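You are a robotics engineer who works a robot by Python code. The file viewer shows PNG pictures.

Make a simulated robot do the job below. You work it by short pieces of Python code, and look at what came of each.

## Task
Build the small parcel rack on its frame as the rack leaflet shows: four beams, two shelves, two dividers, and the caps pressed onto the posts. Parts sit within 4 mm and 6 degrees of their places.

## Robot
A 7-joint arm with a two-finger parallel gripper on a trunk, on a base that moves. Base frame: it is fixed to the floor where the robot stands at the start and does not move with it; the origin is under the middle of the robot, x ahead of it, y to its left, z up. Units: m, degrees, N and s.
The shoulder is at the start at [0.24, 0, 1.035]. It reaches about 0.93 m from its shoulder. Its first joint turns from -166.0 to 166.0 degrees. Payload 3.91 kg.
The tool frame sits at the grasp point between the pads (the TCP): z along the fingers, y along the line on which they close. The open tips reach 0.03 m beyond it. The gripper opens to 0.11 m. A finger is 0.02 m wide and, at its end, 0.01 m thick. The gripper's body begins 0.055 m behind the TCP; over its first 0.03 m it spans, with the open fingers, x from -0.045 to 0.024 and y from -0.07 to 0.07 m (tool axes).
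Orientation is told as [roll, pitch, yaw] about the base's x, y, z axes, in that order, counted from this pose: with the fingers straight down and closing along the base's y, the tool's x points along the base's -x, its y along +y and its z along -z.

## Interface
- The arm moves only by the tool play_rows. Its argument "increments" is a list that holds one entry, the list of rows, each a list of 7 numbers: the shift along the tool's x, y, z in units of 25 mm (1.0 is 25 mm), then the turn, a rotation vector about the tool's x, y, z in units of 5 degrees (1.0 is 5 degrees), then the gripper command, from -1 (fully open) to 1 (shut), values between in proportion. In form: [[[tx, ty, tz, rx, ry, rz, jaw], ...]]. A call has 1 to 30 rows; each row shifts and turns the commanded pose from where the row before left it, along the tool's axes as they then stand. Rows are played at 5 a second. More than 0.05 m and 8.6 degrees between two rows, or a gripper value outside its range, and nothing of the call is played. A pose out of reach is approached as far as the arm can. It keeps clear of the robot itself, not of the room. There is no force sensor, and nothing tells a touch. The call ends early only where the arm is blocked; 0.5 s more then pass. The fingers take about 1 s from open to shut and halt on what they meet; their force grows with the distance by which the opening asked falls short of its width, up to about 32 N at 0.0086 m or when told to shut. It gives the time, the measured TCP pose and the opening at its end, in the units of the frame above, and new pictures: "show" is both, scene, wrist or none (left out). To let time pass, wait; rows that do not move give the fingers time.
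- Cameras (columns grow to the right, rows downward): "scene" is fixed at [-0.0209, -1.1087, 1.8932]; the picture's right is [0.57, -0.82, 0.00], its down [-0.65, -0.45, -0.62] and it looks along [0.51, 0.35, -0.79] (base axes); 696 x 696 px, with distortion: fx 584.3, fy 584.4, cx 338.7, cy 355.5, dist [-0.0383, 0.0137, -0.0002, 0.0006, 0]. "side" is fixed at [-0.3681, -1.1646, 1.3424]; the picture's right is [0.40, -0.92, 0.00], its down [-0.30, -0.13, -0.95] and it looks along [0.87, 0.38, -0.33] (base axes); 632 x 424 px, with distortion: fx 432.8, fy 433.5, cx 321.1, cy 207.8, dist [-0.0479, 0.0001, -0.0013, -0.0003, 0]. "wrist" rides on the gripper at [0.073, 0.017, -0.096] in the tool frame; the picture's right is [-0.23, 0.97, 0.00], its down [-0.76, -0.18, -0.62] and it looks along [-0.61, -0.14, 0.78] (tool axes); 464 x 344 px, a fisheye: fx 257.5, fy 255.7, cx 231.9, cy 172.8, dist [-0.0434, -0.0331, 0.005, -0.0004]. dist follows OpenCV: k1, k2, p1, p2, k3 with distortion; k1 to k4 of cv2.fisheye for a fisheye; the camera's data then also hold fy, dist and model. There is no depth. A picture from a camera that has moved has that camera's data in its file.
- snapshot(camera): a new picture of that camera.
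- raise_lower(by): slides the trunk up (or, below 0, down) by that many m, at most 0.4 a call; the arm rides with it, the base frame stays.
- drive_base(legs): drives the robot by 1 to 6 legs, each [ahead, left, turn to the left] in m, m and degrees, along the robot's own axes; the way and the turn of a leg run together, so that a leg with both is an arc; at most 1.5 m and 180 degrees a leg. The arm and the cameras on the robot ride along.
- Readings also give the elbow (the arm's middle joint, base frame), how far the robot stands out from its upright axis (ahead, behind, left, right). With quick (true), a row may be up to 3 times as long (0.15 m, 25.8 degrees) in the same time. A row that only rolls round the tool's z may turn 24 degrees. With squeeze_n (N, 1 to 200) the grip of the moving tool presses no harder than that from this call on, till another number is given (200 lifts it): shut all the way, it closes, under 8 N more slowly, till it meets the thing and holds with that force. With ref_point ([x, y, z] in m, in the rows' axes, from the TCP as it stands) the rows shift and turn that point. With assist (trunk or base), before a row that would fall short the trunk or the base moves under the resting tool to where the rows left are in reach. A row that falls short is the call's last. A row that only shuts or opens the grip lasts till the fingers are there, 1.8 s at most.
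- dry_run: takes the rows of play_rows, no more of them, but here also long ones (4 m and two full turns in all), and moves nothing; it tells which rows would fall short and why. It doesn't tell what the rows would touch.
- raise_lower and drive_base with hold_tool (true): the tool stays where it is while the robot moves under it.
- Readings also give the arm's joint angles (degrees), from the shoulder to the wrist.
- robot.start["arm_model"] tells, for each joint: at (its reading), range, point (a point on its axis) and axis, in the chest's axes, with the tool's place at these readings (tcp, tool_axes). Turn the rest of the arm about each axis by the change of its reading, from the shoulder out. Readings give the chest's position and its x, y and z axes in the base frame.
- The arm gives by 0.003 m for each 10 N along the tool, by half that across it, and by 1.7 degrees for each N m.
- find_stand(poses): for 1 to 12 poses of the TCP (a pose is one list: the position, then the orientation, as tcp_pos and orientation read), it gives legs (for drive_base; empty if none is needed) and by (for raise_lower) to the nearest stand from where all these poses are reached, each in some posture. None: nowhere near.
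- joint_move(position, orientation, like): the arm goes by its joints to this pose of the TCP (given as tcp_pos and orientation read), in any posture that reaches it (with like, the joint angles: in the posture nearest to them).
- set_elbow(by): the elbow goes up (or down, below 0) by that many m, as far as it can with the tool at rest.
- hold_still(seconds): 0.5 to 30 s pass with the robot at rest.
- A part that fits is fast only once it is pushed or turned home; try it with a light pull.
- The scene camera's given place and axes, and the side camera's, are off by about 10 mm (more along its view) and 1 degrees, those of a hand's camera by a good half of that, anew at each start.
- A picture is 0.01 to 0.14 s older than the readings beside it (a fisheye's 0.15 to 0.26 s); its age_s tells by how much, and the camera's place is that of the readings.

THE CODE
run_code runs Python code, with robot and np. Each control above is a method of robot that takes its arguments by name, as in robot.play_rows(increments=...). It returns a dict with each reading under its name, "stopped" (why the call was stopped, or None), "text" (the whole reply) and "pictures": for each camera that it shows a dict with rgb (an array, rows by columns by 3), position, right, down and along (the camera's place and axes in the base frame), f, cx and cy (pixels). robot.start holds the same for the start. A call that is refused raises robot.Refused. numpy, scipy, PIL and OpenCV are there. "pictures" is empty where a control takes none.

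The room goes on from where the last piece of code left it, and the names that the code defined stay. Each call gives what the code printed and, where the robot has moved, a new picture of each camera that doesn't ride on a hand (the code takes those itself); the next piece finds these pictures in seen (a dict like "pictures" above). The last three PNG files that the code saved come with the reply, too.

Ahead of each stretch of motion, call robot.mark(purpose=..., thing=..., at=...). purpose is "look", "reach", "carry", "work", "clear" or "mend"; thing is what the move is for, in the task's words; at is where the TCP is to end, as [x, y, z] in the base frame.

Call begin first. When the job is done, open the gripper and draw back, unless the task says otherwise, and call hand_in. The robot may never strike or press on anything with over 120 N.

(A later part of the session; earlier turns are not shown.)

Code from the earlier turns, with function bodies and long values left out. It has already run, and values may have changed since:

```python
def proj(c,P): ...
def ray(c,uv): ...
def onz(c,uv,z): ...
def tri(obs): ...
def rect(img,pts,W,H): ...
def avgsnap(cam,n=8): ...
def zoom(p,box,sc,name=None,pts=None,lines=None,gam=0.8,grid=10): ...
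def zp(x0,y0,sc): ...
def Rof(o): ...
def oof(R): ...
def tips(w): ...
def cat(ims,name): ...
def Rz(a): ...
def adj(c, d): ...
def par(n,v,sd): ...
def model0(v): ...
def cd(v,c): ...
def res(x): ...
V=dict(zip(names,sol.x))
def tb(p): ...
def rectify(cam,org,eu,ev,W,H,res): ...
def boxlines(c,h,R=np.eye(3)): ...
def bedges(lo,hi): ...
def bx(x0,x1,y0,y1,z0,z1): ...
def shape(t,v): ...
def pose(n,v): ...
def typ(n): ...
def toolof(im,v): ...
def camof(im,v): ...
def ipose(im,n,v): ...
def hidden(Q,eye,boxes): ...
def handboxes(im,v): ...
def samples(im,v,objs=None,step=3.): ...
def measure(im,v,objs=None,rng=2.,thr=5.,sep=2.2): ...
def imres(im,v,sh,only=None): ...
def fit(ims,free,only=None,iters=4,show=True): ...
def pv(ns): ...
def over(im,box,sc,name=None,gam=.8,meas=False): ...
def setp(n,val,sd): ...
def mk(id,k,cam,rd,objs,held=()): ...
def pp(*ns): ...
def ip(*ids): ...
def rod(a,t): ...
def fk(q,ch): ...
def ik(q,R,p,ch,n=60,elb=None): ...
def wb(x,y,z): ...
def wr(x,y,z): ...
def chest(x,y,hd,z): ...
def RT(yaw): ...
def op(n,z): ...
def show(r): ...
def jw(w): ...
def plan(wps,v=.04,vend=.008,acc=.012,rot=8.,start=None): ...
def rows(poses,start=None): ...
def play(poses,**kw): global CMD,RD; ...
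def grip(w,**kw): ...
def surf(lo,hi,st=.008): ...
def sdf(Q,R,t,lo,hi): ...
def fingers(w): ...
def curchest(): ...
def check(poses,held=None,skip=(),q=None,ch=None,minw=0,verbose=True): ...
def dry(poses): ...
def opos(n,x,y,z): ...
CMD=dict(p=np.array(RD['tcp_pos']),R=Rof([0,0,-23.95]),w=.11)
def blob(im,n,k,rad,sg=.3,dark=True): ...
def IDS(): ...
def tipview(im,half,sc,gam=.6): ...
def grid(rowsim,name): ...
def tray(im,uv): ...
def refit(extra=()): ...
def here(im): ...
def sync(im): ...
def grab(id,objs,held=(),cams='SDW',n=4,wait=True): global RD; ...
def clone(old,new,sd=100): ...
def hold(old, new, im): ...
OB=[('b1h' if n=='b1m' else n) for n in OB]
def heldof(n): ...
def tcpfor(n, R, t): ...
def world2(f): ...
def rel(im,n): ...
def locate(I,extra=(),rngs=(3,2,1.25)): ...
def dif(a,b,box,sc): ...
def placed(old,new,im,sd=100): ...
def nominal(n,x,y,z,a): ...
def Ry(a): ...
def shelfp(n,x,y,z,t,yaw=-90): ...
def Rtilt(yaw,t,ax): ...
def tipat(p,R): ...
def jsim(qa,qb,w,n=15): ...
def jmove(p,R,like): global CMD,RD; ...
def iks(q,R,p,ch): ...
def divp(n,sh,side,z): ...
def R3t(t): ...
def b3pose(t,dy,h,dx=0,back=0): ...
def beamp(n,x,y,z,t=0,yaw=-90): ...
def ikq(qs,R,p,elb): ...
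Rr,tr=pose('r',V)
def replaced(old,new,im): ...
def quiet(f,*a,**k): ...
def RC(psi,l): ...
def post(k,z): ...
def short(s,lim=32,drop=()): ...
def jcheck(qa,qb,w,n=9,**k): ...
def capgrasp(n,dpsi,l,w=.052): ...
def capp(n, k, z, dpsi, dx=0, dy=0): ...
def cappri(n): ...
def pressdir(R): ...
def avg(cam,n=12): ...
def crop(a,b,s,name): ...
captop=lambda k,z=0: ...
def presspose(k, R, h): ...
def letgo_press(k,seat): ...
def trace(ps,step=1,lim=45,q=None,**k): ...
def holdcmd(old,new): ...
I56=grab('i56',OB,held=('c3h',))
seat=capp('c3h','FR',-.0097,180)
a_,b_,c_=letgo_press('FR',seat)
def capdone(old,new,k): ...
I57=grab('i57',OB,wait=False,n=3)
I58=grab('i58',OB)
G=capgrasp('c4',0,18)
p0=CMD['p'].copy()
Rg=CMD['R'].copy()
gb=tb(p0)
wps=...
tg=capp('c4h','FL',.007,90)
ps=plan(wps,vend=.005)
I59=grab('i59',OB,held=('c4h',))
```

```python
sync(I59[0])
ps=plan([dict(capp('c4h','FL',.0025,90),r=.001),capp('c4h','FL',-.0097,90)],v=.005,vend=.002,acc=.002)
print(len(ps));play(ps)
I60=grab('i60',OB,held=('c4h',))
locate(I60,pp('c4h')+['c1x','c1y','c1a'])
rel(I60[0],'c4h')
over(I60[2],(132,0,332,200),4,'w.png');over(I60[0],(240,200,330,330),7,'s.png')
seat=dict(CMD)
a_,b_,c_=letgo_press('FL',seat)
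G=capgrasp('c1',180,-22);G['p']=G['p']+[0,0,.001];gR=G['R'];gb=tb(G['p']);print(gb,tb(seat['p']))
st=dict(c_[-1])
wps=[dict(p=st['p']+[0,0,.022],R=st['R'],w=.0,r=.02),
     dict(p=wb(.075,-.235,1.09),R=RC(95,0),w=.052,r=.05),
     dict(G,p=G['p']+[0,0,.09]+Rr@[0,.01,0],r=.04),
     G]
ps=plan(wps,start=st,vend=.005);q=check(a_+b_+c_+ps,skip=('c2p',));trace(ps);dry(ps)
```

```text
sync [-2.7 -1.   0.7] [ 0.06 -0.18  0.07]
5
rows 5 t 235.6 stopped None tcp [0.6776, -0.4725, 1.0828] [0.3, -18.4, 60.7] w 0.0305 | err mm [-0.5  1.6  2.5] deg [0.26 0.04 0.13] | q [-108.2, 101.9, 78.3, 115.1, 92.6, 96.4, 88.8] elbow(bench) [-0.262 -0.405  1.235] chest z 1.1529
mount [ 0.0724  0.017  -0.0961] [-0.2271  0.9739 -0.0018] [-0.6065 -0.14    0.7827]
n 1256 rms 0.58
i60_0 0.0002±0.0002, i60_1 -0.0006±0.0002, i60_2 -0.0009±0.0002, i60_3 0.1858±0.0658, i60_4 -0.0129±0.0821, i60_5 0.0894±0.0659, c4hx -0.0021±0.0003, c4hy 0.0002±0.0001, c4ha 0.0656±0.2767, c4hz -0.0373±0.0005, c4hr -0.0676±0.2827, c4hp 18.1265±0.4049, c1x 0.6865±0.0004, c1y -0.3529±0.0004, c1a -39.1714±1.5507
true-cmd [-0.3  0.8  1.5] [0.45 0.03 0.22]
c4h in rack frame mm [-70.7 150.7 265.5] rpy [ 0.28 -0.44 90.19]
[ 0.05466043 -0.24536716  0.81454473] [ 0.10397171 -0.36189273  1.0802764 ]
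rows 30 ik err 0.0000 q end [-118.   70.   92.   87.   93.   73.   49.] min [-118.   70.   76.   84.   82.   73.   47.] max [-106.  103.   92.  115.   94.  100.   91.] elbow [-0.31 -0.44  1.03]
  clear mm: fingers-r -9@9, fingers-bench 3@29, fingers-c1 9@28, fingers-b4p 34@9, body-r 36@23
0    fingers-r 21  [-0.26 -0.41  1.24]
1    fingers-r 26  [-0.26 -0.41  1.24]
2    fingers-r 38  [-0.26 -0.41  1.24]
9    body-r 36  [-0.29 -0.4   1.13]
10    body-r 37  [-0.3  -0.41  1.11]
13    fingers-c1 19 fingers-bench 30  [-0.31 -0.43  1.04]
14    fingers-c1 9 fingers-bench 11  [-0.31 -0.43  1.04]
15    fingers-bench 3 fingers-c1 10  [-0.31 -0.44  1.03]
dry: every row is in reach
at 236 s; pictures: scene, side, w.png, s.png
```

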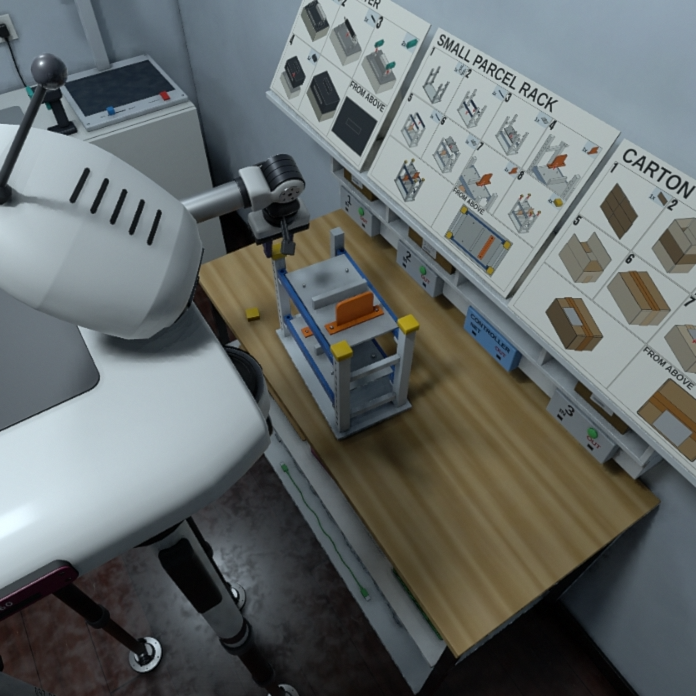

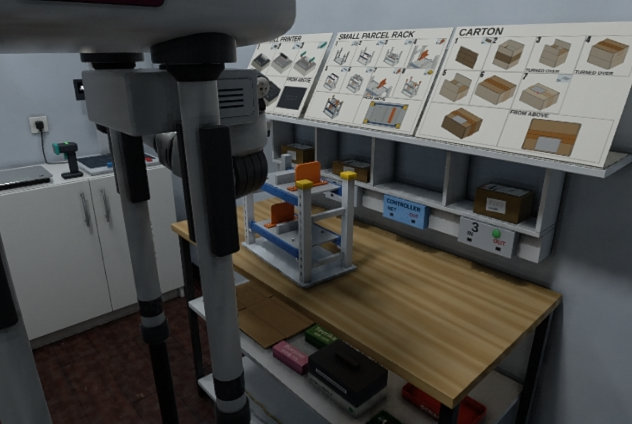

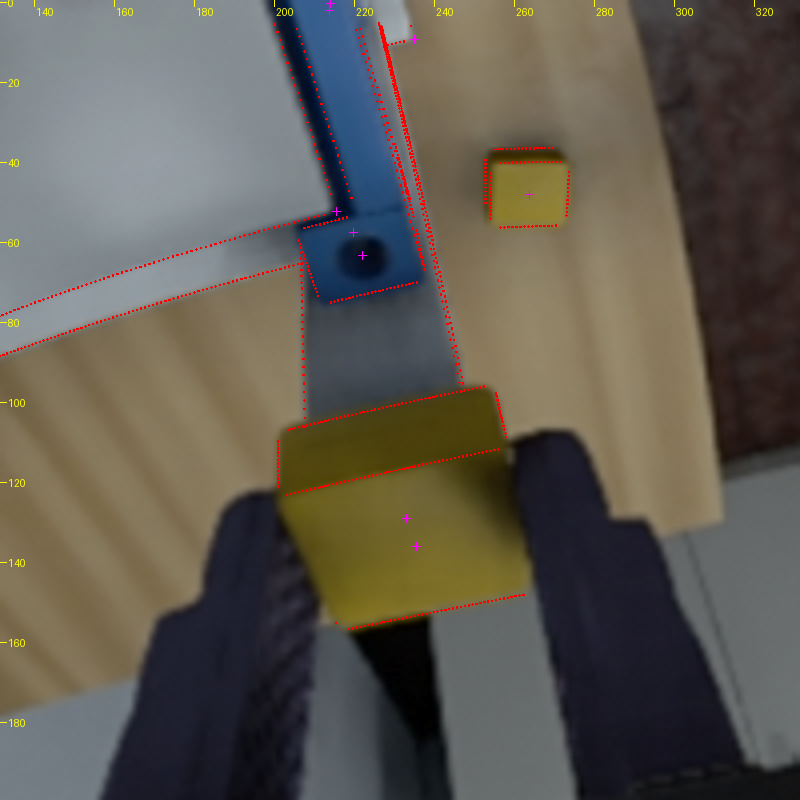

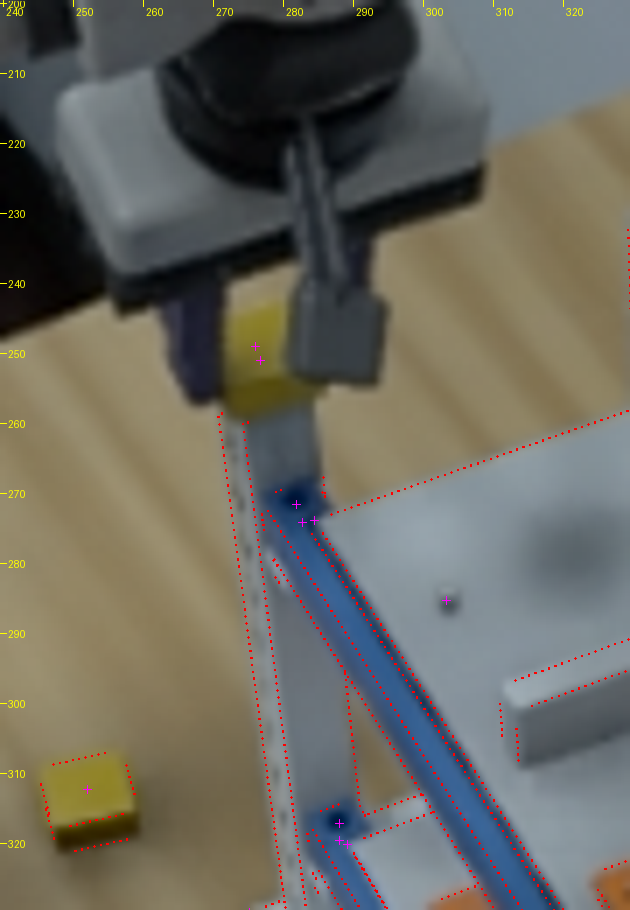

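```python
sync(I60[0])
seat=capp('c4h','FL',-.0095,90)
a_,b_,c_=letgo_press('FL',seat)
play(a_)
capdone('c4h','c4p','FL')
robot.mark(purpose='work',thing='cap for the front left post',at=[float(x) for x in presspose('FL',seat['R'],0)['p']])
play(b_+c_[:5])
I61=grab('i61',OB,wait=False,n=3)
locate(I61[:2],pp('c4p'));rel(I61[0],'c4p')
over(I61[0],(240,200,330,330),7,'s.png')
setp('c1a',-40,1.5)
G=capgrasp('c1',180,-22);G['p']=G['p']+[0,0,.0015];gR=G['R']
wps=[dict(p=c_[-1]['p']+[0,0,.022],R=seat['R'],w=.0,r=.02),
     dict(p=wb(.075,-.23,1.10),R=RC(105,-3),w=.052,r=.05),
     dict(G,p=G['p']+[0,0,.09]+Rr@[0,.01,0],r=.04),
     G]
ps=plan(wps,start=c_[-1],vend=.005);trace(ps)
robot.mark(purpose='reach',thing='cap for the rear left post',at=[float(x) for x in G['p']])
play(c_[-2:]+ps)
I62=grab('i62',OB)
locate(I62,['c1x','c1y','c1a']+pp('c4p'));rel(I62[0],'c4p')
over(I62[2],(0,0,464,344),2,'w.png');over(I62[0],(190,190,430,400),4,'s2.png')
```

```text
sync [-0.3  0.8  1.5] [0.45 0.03 0.22]
rows 2 t 237.0 stopped None tcp [0.6782, -0.475, 1.0809] [0.2, -17.5, 60.4] w 0.0437 | err mm [ 0.1 -0.9  0.3] deg [-0.5   0.4  -0.23] | q [-108.3, 101.5, 78.2, 115.0, 92.1, 96.1, 89.4] elbow(bench) [-0.262 -0.404  1.231] chest z 1.1529
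rows 9 t 239.6 stopped None tcp [0.6823, -0.466, 1.0914] [-0.3, -18.2, 60.4] w 0.0001 | err mm [-0.4 -0.6 15.2] deg [-0.12 -0.36 -0.39] | q [-108.2, 102.0, 77.6, 113.1, 92.1, 96.1, 91.0] elbow(bench) [-0.258 -0.405  1.233] chest z 1.1527
t: 239.6
tcp_pos: [0.6823, -0.466, 1.0914]
orientation: [-0.3, -18.2, 60.4]
grip_width: 0.0001
joint angles: [-108.2, 102.0, 77.6, 113.1, 92.1, 96.1, 91.0]
elbow: [0.3295, -0.3679, 1.2327]
joints allow a turn about the tool's z of: [80.0, -260.0]
trunk travel left (down, up): [-0.665, 0.017]
robot x, y, heading: [0.04, -0.6195, -23.4]
stands out: [0.584, 0.34, 0.421, 0.34]
chest position: [0.1659, -0.6749, 1.1527]
chest axes: [[0.9172, -0.3984, 0.0019], [0.3984, 0.9172, 0.0017], [-0.0024, -0.0008, 1.0]]
mount [ 0.0711  0.017  -0.0974] [-0.2261  0.974   0.002 ] [-0.6055 -0.1423  0.783 ]
n 972 rms 0.56
i61_0 0.0000±0.0010, i61_1 0.0000±0.0010, i61_2 0.0000±0.0010, i61_3 0.0000±0.1200, i61_4 0.0000±0.1200, i61_5 0.0000±0.1200, c4px 0.6825±0.0013, c4py -0.4656±0.0018, c4pa -29.2432±2.0000, c4pz 1.0444±0.0027, c4pr 0.0000±1.0000, c4pp -0.0008±0.9992
true-cmd [-0.4 -0.6 15.2] [-0.12 -0.36 -0.39]
c4p in rack frame mm [-69.9 149.8 264.2] rpy [ 0. -0.  0.]
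0    fingers-c4p 17 fingers-r 21  [-0.26 -0.41  1.24]
1    fingers-c4p 23 fingers-r 28  [-0.26 -0.41  1.24]
2    fingers-c4p 30 fingers-r 36  [-0.26 -0.41  1.24]
3    fingers-c4p 39  [-0.25 -0.41  1.23]
10    body-c4p 36  [-0.3  -0.41  1.11]
13    fingers-c1 19 fingers-bench 31  [-0.31 -0.43  1.05]
14    fingers-c1 9 fingers-bench 12  [-0.31 -0.43  1.04]
15    fingers-bench 3 fingers-c1 10 body-r 40  [-0.31 -0.44  1.03]
rows 18 t 244.0 stopped None tcp [0.6804, -0.3497, 0.8152] [0.5, 22.2, 139.8] w 0.0516 | err mm [ 0.3 -2.2  0.2] deg [-0.48  0.15 -0.39] | q [-118.1, 65.4, 85.9, 87.6, 97.6, 78.6, 50.1] elbow(bench) [-0.307 -0.442  1.002] chest z 1.1498
mount [ 0.0715  0.0176 -0.0971] [-2.265e-01  9.740e-01  9.000e-04] [-0.6077 -0.1421  0.7813]
n 1089 rms 0.56
i62_0 -0.0009±0.0002, i62_1 0.0006±0.0003, i62_2 -0.0005±0.0007, i62_3 0.0293±0.1181, i62_4 0.0314±0.1132, i62_5 -0.0383±0.0996, c1x 0.6867±0.0003, c1y -0.3521±0.0005, c1a -40.5743±0.7820, c4px 0.6825±0.0013, c4py -0.4652±0.0012, c4pa -29.2910±1.6323, c4pz 1.0451±0.0015, c4pr -0.0138±0.8064, c4pp -0.1260±0.9237
true-cmd [-0.4 -1.6 -0.3] [-0.45  0.18 -0.43]
c4p in rack frame mm [-70.1 150.2 264.9] rpy [-0.01 -0.13 -0.05]
at 245 s; pictures: scene, side, s.png, w.png, s2.png
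```

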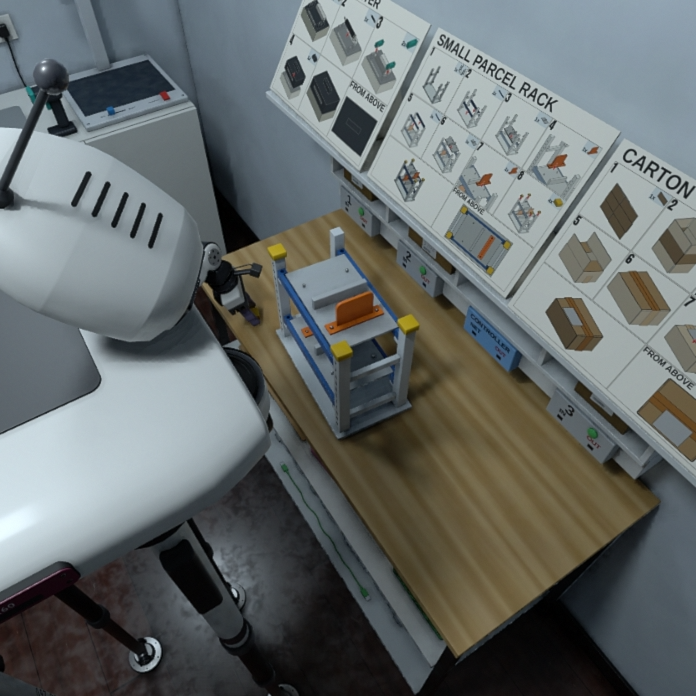

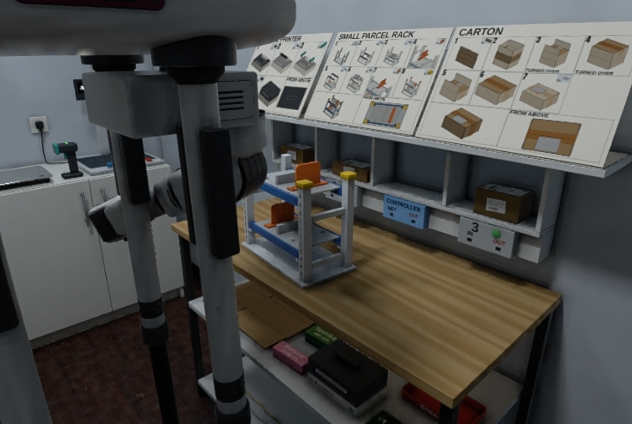

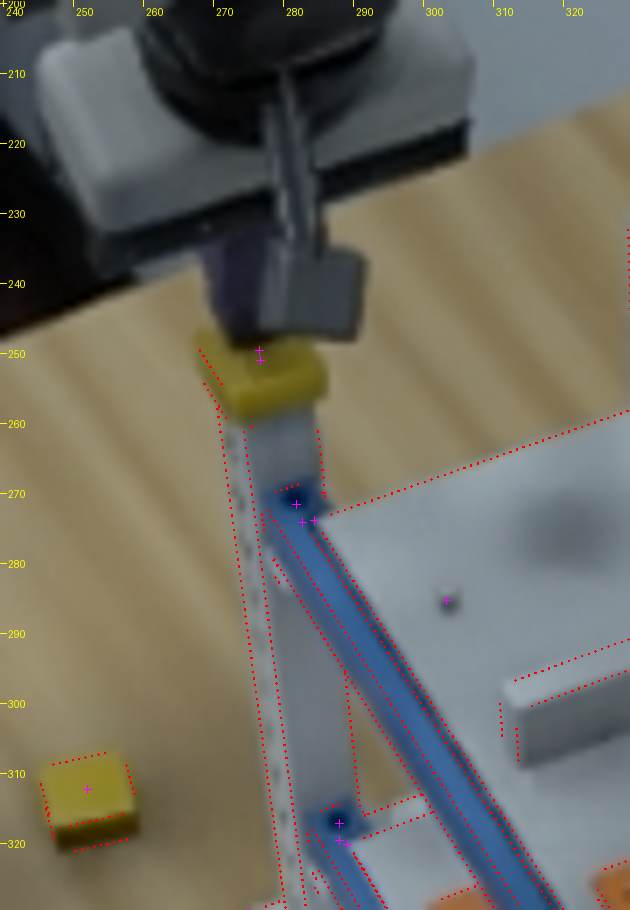

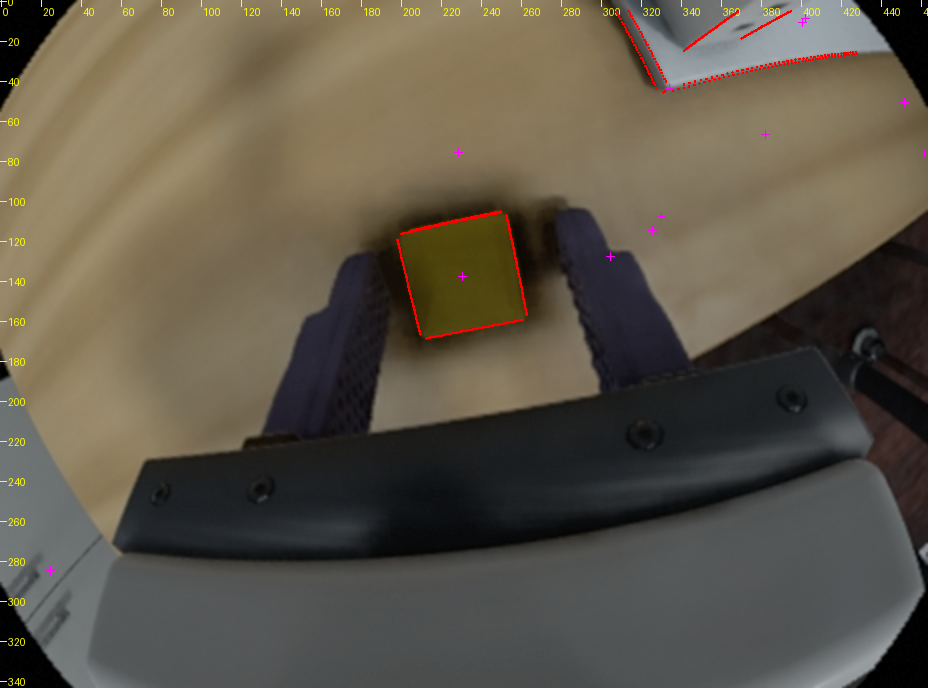

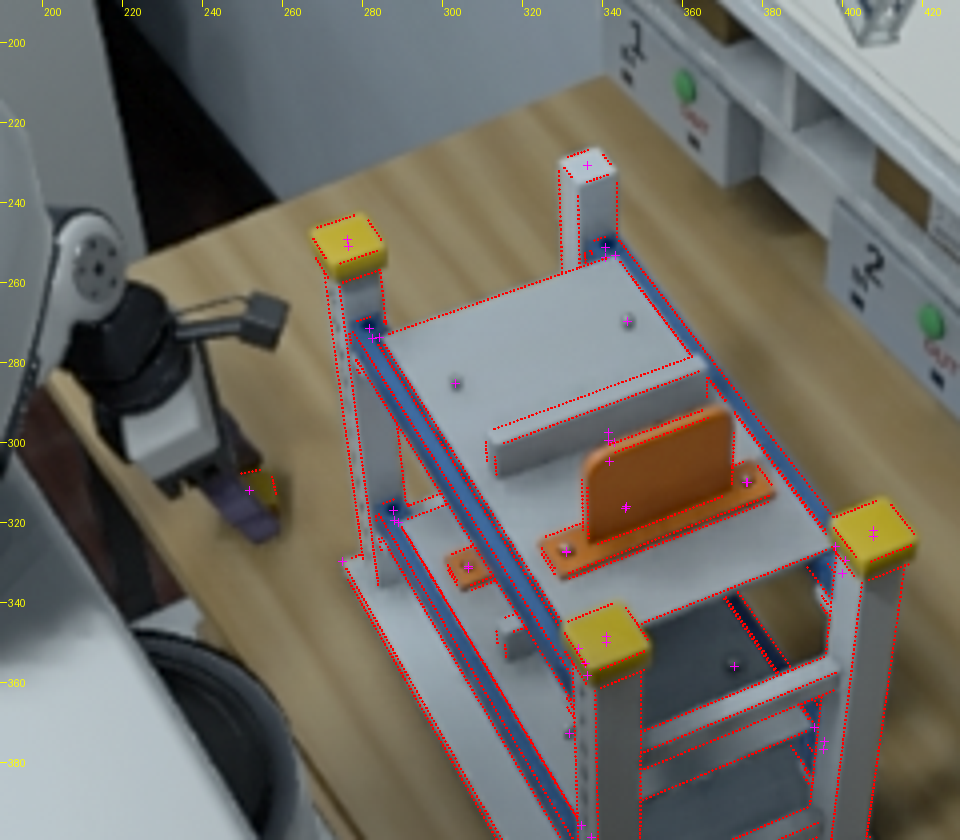

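```python
sync(I62[2])
G=capgrasp('c1',180,-22);G['p']=G['p']+[0,0,.001]
play([G,dict(G,w=0)])
holdcmd('c1','c1h');pv(pp('c1h'))
p0=CMD['p'].copy();Rg=CMD['R'].copy();gb=tb(p0)
tg=capp('c1h','RL',.007,180);print(tb(tg['p']))
wps=[dict(p=p0+[0,0,.07],R=Rg,w=0,r=.04),
     dict(p=wb(.15,-.25,1.115),R=tg['R'],w=0,r=.07),
     dict(p=tg['p']+[0,0,.03],R=tg['R'],w=0,r=.022),
     tg]
ps=plan(wps,vend=.005);check(ps,held=heldof('c1h'),minw=.031);q=trace(ps,held=heldof('c1h'),minw=.031);dry(ps)
seat=capp('c1h','RL',-.0097,180);a_,b_,c_=letgo_press('RL',seat);trace(a_+b_+c_,q=q,skip=('r',))
```

```text
sync [-0.4 -1.6 -0.3] [-0.45  0.18 -0.43]
rows 2 t 245.6 stopped None tcp [0.6808, -0.3468, 0.8144] [0.0, 21.8, 139.6] w 0.0307 | err mm [ 0.5 -0.1 -0.1] deg [0.13 0.15 0.17] | q [-117.9, 65.6, 85.9, 87.3, 97.9, 78.3, 50.2] elbow(bench) [-0.308 -0.441  1.002] chest z 1.1498
c1hx 0.0051±0.0000, c1hy 0.0000±0.0000, c1ha 180.0000±0.0000, c1hz -0.0350±0.0000, c1hr 0.0000±0.0000, c1hp 22.0000±0.0000
[ 0.23533731 -0.36483176  1.09528668]
rows 15 ik err 0.0000 q end [-94.  90.  70.  95.  86.  88.   4.] min [-118.   67.   67.   86.   84.   79.    4.] max [-94.  92.  85.  95.  97.  92.  50.] elbow [-0.18 -0.39  1.16]
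  clear mm: held-r 7@14, fingers-r 10@14, held-bench 15@0, fingers-bench 18@0, body-c4p 34@5, body-r 38@5
0    held-bench 15 fingers-bench 18  [-0.31 -0.44  1.01]
2    body-c4p 40  [-0.31 -0.43  1.04]
3    body-c4p 39  [-0.3  -0.42  1.06]
5    body-c4p 34 body-r 38  [-0.28 -0.41  1.09]
11    held-r 35  [-0.19 -0.39  1.17]
12    held-r 31 fingers-r 34  [-0.18 -0.39  1.17]
13    held-r 15 fingers-r 18  [-0.18 -0.39  1.17]
14    held-r 7 fingers-r 10  [-0.18 -0.39  1.16]
dry: every row is in reach
0    body-ledge 32 fingers-b3p 34 body-leaflets 37 fingers-sRp 39  [-0.18 -0.39  1.15]
1    body-ledge 32 fingers-sRp 33 fingers-b3p 33 body-leaflets 37  [-0.18 -0.39  1.15]
2    body-ledge 37 fingers-sRp 38 body-leaflets 39 fingers-b3p 39  [-0.18 -0.39  1.16]
6    body-leaflets 39  [-0.18 -0.39  1.16]
7    body-ledge 35 body-leaflets 35 fingers-b3p 39  [-0.18 -0.39  1.16]
8    body-ledge 30 body-leaflets 32 fingers-b3p 34 fingers-sRp 39  [-0.18 -0.39  1.15]
9    body-ledge 27 body-leaflets 30 fingers-b3p 31 fingers-sRp 37  [-0.18 -0.39  1.15]
10    body-ledge 27 body-leaflets 30 fingers-b3p 31 fingers-sRp 37  [-0.18 -0.39  1.15]
11    body-ledge 27 body-leaflets 30 fingers-b3p 31 fingers-sRp 37  [-0.18 -0.39  1.15]
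12    body-ledge 34 body-leaflets 35 fingers-b3p 38  [-0.18 -0.39  1.16]
13    body-leaflets 40  [-0.18 -0.39  1.16]
at 246 s; pictures: scene, side
```

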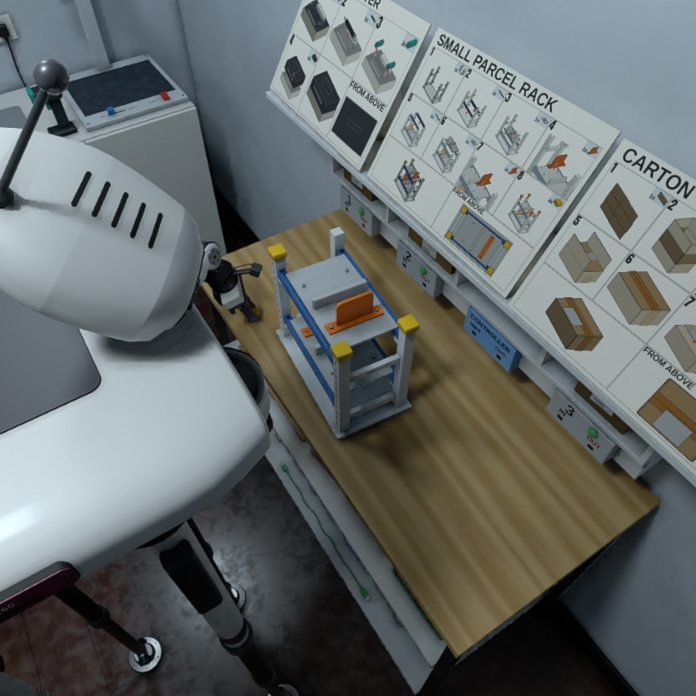

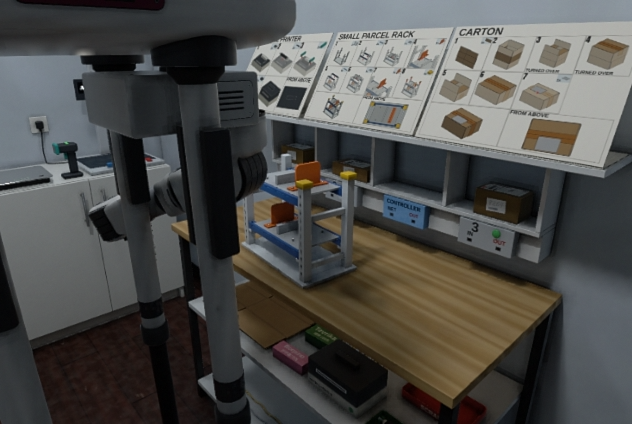

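```python
robot.mark(purpose='carry',thing='cap for the rear left post',at=[float(x) for x in seat['p']])
play(ps)
I63=grab('i63',OB,held=('c1h',))
locate(I63,pp('c1h'),rngs=(4,3,2,1.25))
rel(I63[0],'c1h')
over(I63[2],(0,0,464,260),2,'w.png');over(I63[0],(260,140,420,300),6,'s.png');over(I63[1],(240,90,340,190),8,'d.png')
```

```text
rows 15 t 249.0 stopped None tcp [0.7985, -0.5297, 1.0928] [0.0, 21.8, 150.7] w 0.0307 | err mm [ 1.4  0.1 -2.5] deg [ 0.1   0.17 -0.06] | q [-94.2, 89.8, 69.9, 94.8, 86.5, 88.3, 4.6] elbow(bench) [-0.177 -0.389  1.162] chest z 1.1499
mount [ 0.0742  0.0149 -0.0981] [-0.2276  0.9737 -0.0014] [-0.6063 -0.1406  0.7827]
n 1103 rms 0.58
i63_0 0.0003±0.0003, i63_1 0.0004±0.0004, i63_2 0.0006±0.0004, i63_3 -0.2130±0.0820, i63_4 0.1047±0.0875, i63_5 -0.1275±0.0719, c1hx 0.0059±0.0005, c1hy -0.0001±0.0002, c1ha 180.0415±0.2752, c1hz -0.0358±0.0006, c1hr -0.0116±0.2951, c1hp 21.9197±0.5903
true-cmd [ 1.6  0.5 -2. ] [-0.12  0.28  0.32]
c1h in rack frame mm [ 70.5 151.  277.7] rpy [-0.26  0.11  0.35]
at 250 s; pictures: scene, side, w.png, s.png, d.png
```

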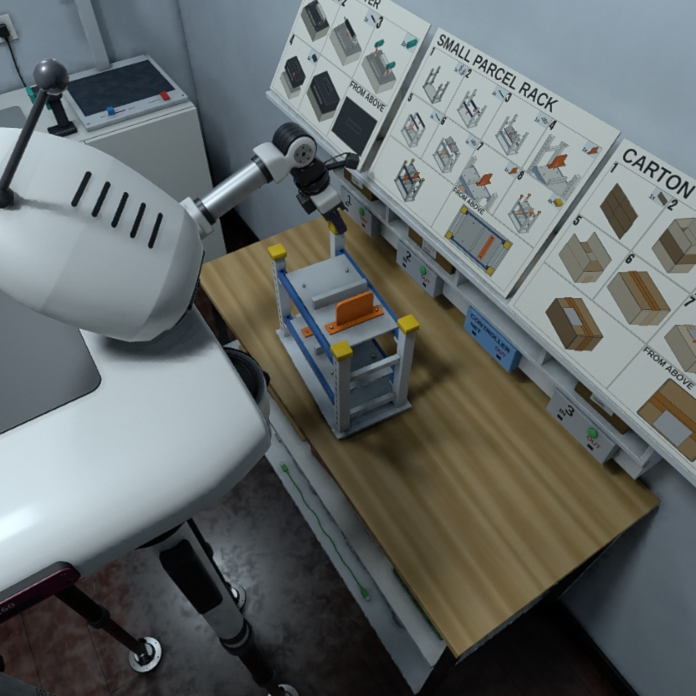

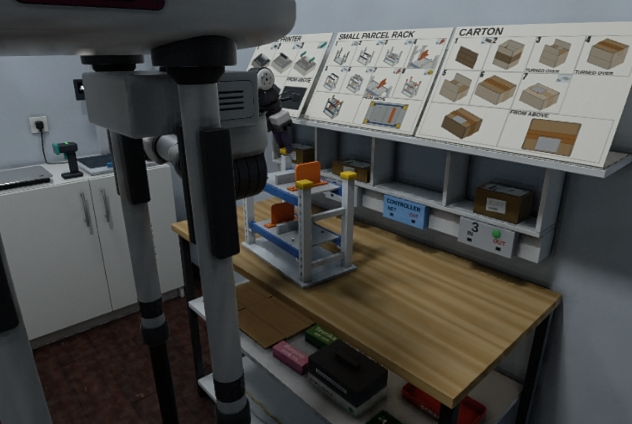

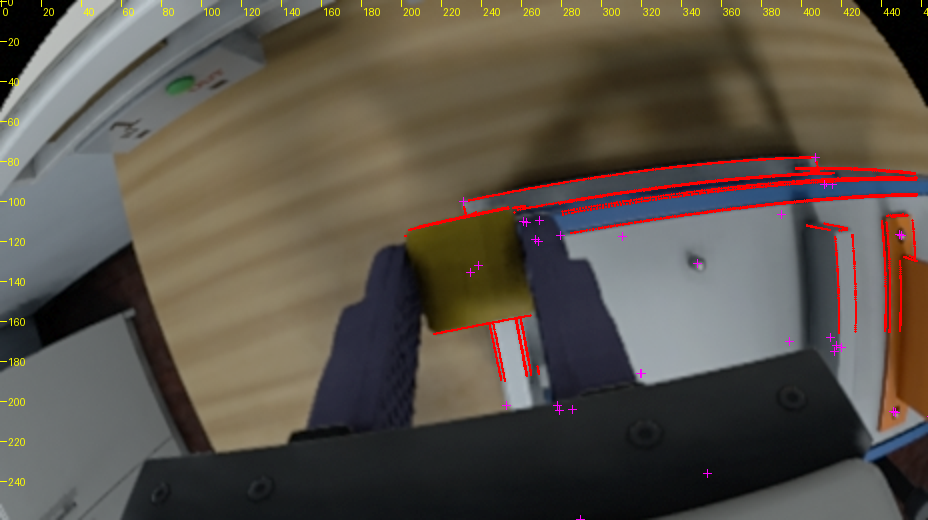

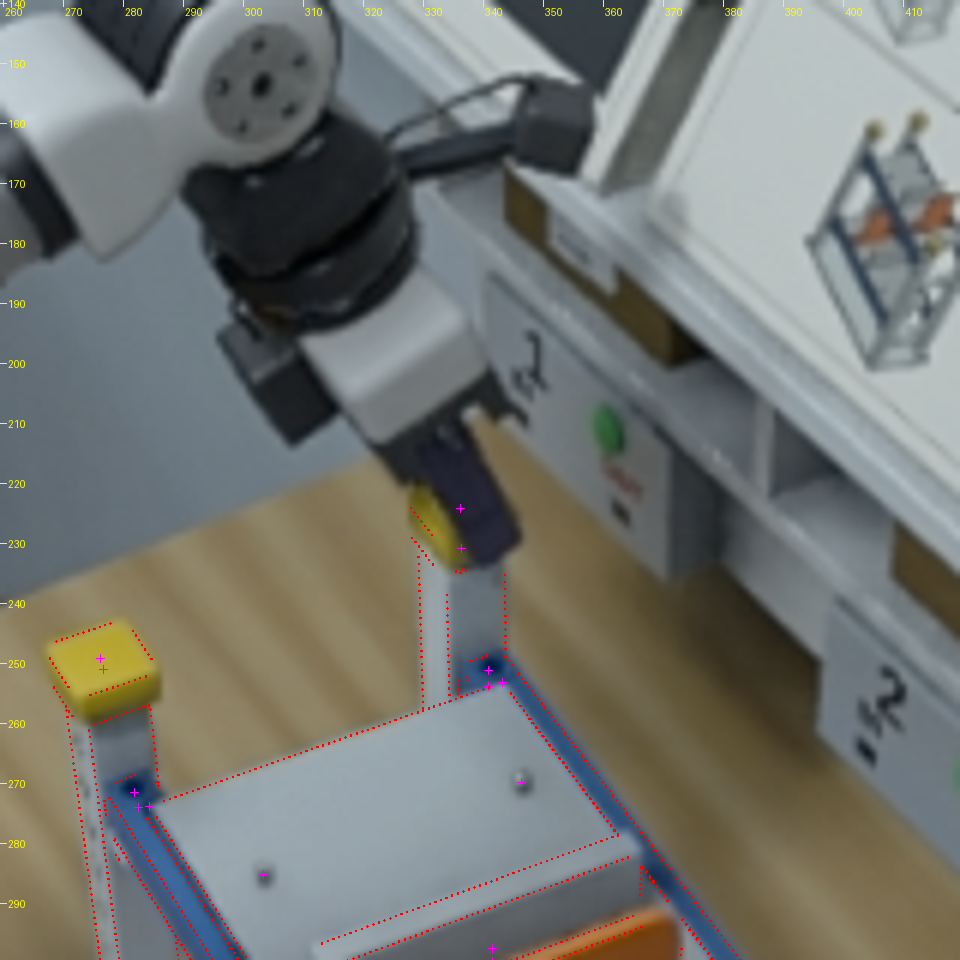

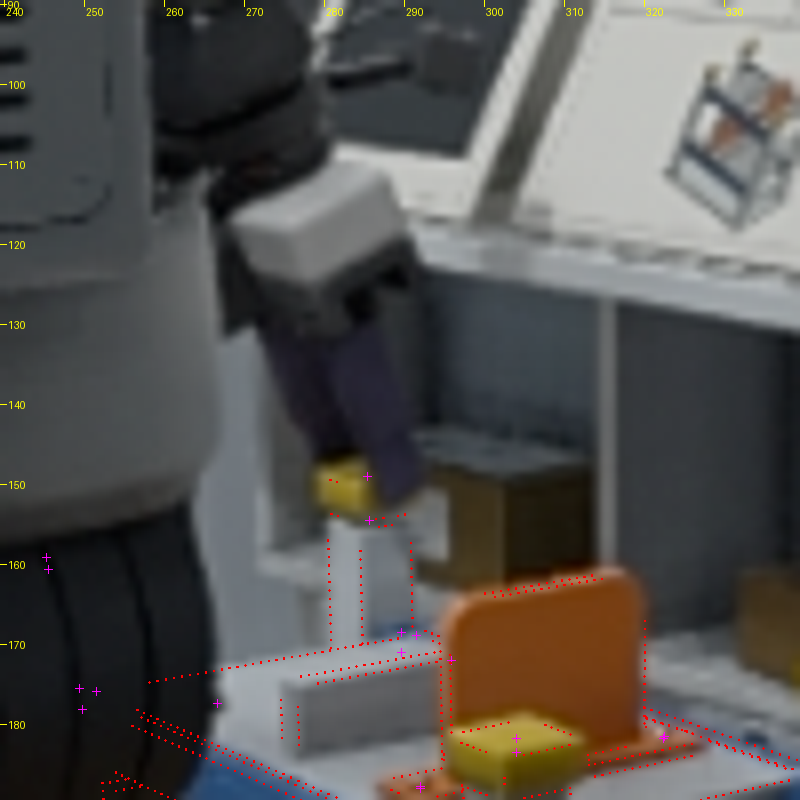

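```python
sync(I63[0])
ps=plan([dict(capp('c1h','RL',.002,180),r=.001),capp('c1h','RL',-.0097,180)],v=.005,vend=.002,acc=.002)
print(len(ps));play(ps)
I64=grab('i64',OB,held=('c1h',))
locate(I64,pp('c1h'))
rel(I64[0],'c1h')
over(I64[2],(132,30,332,230),4,'w.png');over(I64[0],(300,190,380,270),9,'s.png');over(I64[1],(260,110,320,180),10,'d.png')
```

```text
sync [ 1.6  0.5 -2. ] [-0.12  0.28  0.32]
4
rows 4 t 250.6 stopped None tcp [0.7971, -0.5299, 1.081] [-0.5, 22.0, 150.6] w 0.0307 | err mm [-0.4  0.2  1.4] deg [ 0.34 -0.28  0.07] | q [-94.9, 88.7, 70.9, 96.4, 87.8, 87.1, 4.4] elbow(bench) [-0.182 -0.385  1.154] chest z 1.1499
mount [ 0.0731  0.016  -0.0974] [-0.227   0.9739 -0.0015] [-0.606 -0.14   0.783]
n 1102 rms 0.57
i64_0 0.0005±0.0004, i64_1 0.0006±0.0004, i64_2 0.0004±0.0006, i64_3 -0.1365±0.0939, i64_4 0.0167±0.0873, i64_5 -0.1446±0.0780, c1hx 0.0053±0.0004, c1hy 0.0001±0.0002, c1ha 180.0450±0.2768, c1hz -0.0350±0.0006, c1hr 0.0243±0.2954, c1hp 22.0552±0.5884
true-cmd [0.3 0.9 2. ] [ 0.2  -0.27 -0.08]
c1h in rack frame mm [ 69.9 150.8 267. ] rpy [ 0.34  0.   -0.07]
at 251 s; pictures: scene, side, w.png, s.png, d.png
```

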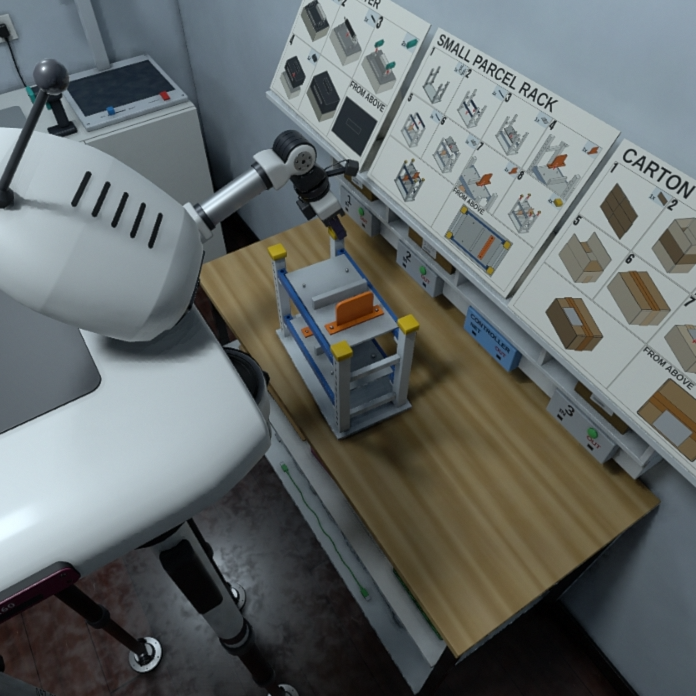

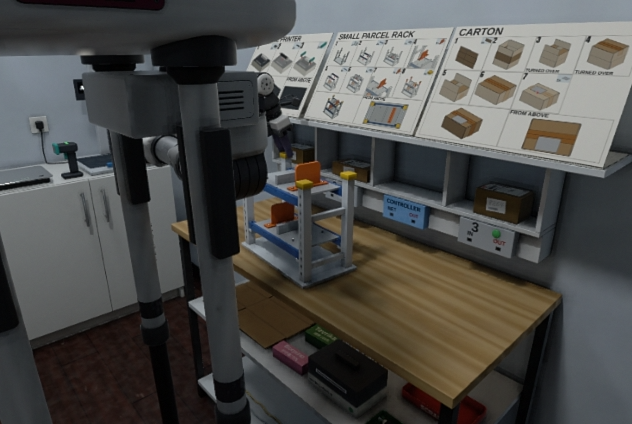

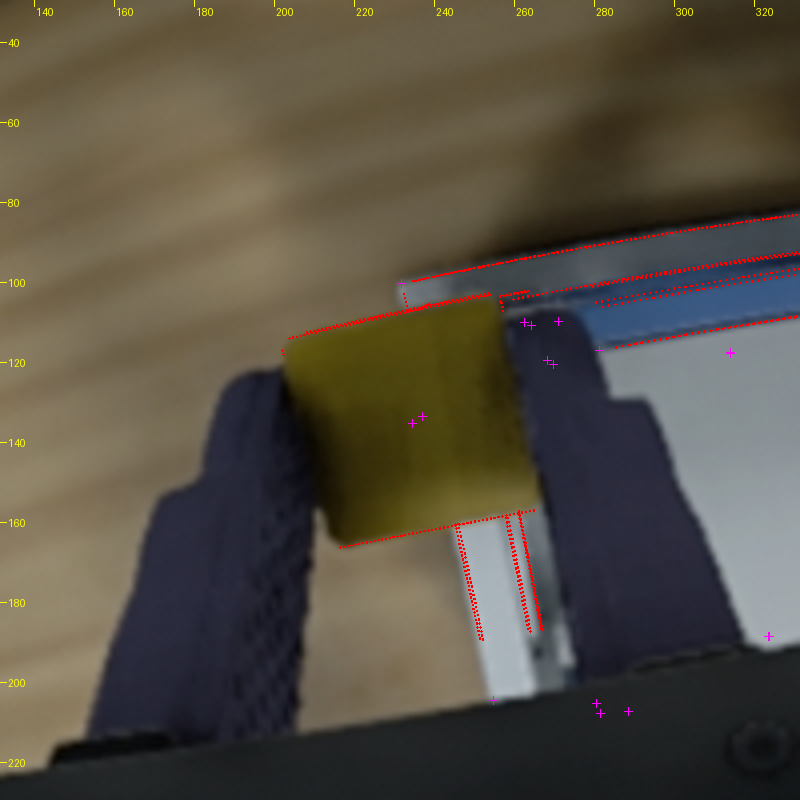

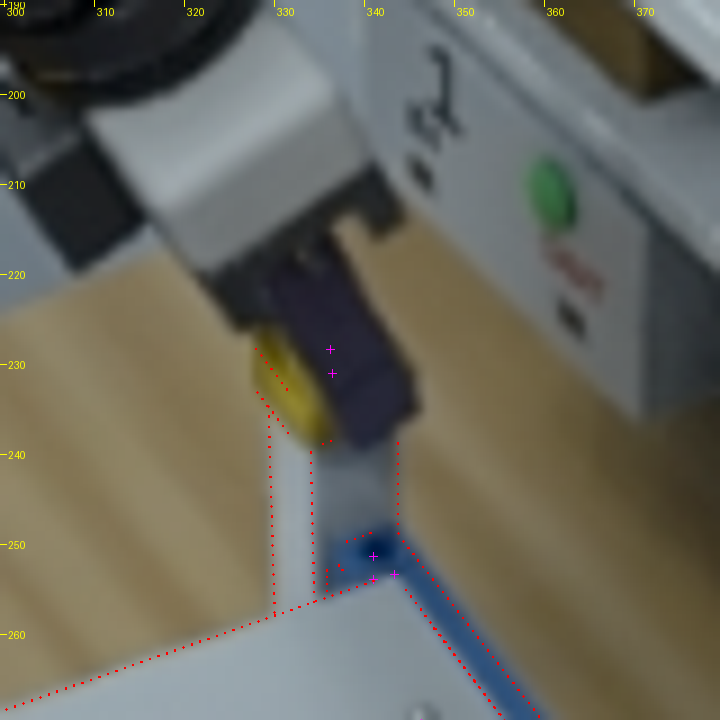

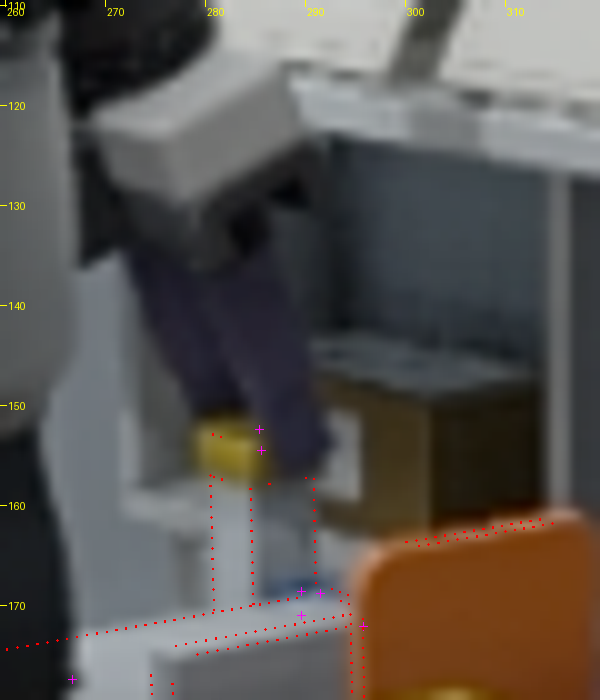

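```python
sync(I64[0])
seat=capp('c1h','RL',-.0093,180)
a_,b_,c_=letgo_press('RL',seat)
endp=wb(.11,-.27,1.19)
wps=[dict(p=c_[-1]['p']+[0,0,.03],R=seat['R'],w=.0,r=.025),dict(p=endp,R=seat['R'],w=.11)]
ps=plan(wps,start=c_[-1]);trace(ps);dry(a_+b_+c_+ps)
play(a_)
capdone('c1h','c1p','RL')
robot.mark(purpose='work',thing='cap for the rear left post',at=[float(x) for x in presspose('RL',seat['R'],0)['p']])
play(b_+c_[:5])
I65=grab('i65',OB,wait=False,n=3)
over(I65[0],(300,190,380,270),9,'s.png')
robot.mark(purpose='clear',thing='parcel rack',at=[float(x) for x in endp])
play(c_[-2:]+ps)
I66=grab('i66',OB,n=8)
over(I66[0],(240,190,450,450),4,'s2.png');over(I66[1],(230,130,400,300),5,'d.png')
```

```text
sync [0.3 0.9 2. ] [ 0.2  -0.27 -0.08]
0    fingers-r 20  [-0.17 -0.39  1.17]
dry: every row is in reach
rows 2 t 252.2 stopped None tcp [0.7967, -0.5305, 1.0781] [0.0, 21.8, 150.7] w 0.0436 | err mm [-0.6 -0.7 -1. ] deg [ 0.13  0.22 -0.02] | q [-94.9, 88.5, 71.1, 96.3, 87.6, 87.3, 4.3] elbow(bench) [-0.179 -0.388  1.153] chest z 1.1499
rows 9 t 255.1 stopped None tcp [0.8008, -0.534, 1.0902] [-0.4, 22.8, 150.5] w 0.0001 | err mm [-2.4 -0.8 14.2] deg [-0.04 -0.83 -0.06] | q [-94.2, 89.2, 70.4, 95.6, 87.4, 87.0, 4.3] elbow(bench) [-0.178 -0.386  1.156] chest z 1.1495
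t: 255.1
tcp_pos: [0.8008, -0.534, 1.0902]
orientation: [-0.4, 22.8, 150.5]
grip_width: 0.0001
joint angles: [-94.2, 89.2, 70.4, 95.6, 87.4, 87.0, 4.3]
elbow: [0.41, -0.3823, 1.156]
joints allow a turn about the tool's z of: [160.0, -180.0]
trunk travel left (down, up): [-0.665, 0.017]
robot x, y, heading: [0.04, -0.6194, -23.4]
stands out: [0.71, 0.34, 0.442, 0.34]
chest position: [0.1672, -0.6739, 1.1495]
chest axes: [[0.9173, -0.3982, 0.0023], [0.3982, 0.9173, 0.0012], [-0.0026, -0.0002, 1.0]]
mount [ 0.071   0.0159 -0.0985] [-2.269e-01  9.739e-01  6.000e-04] [-0.6067 -0.1419  0.7821]
rows 10 t 257.5 stopped None tcp [0.7191, -0.3926, 1.1874] [0.0, 22.4, 150.7] w 0.11 | err mm [-1.6 -0.2 -2.6] deg [-0.16 -0.3  -0.02] | q [-106.1, 95.0, 60.6, 85.4, 77.7, 99.0, 21.4] elbow(bench) [-0.252 -0.397  1.197] chest z 1.1503
mount [ 0.0737  0.0176 -0.097 ] [-2.279e-01  9.738e-01 -5.000e-04] [-0.6074 -0.1417  0.7816]
at 258 s; pictures: scene, side, s.png, s2.png, d.png
```

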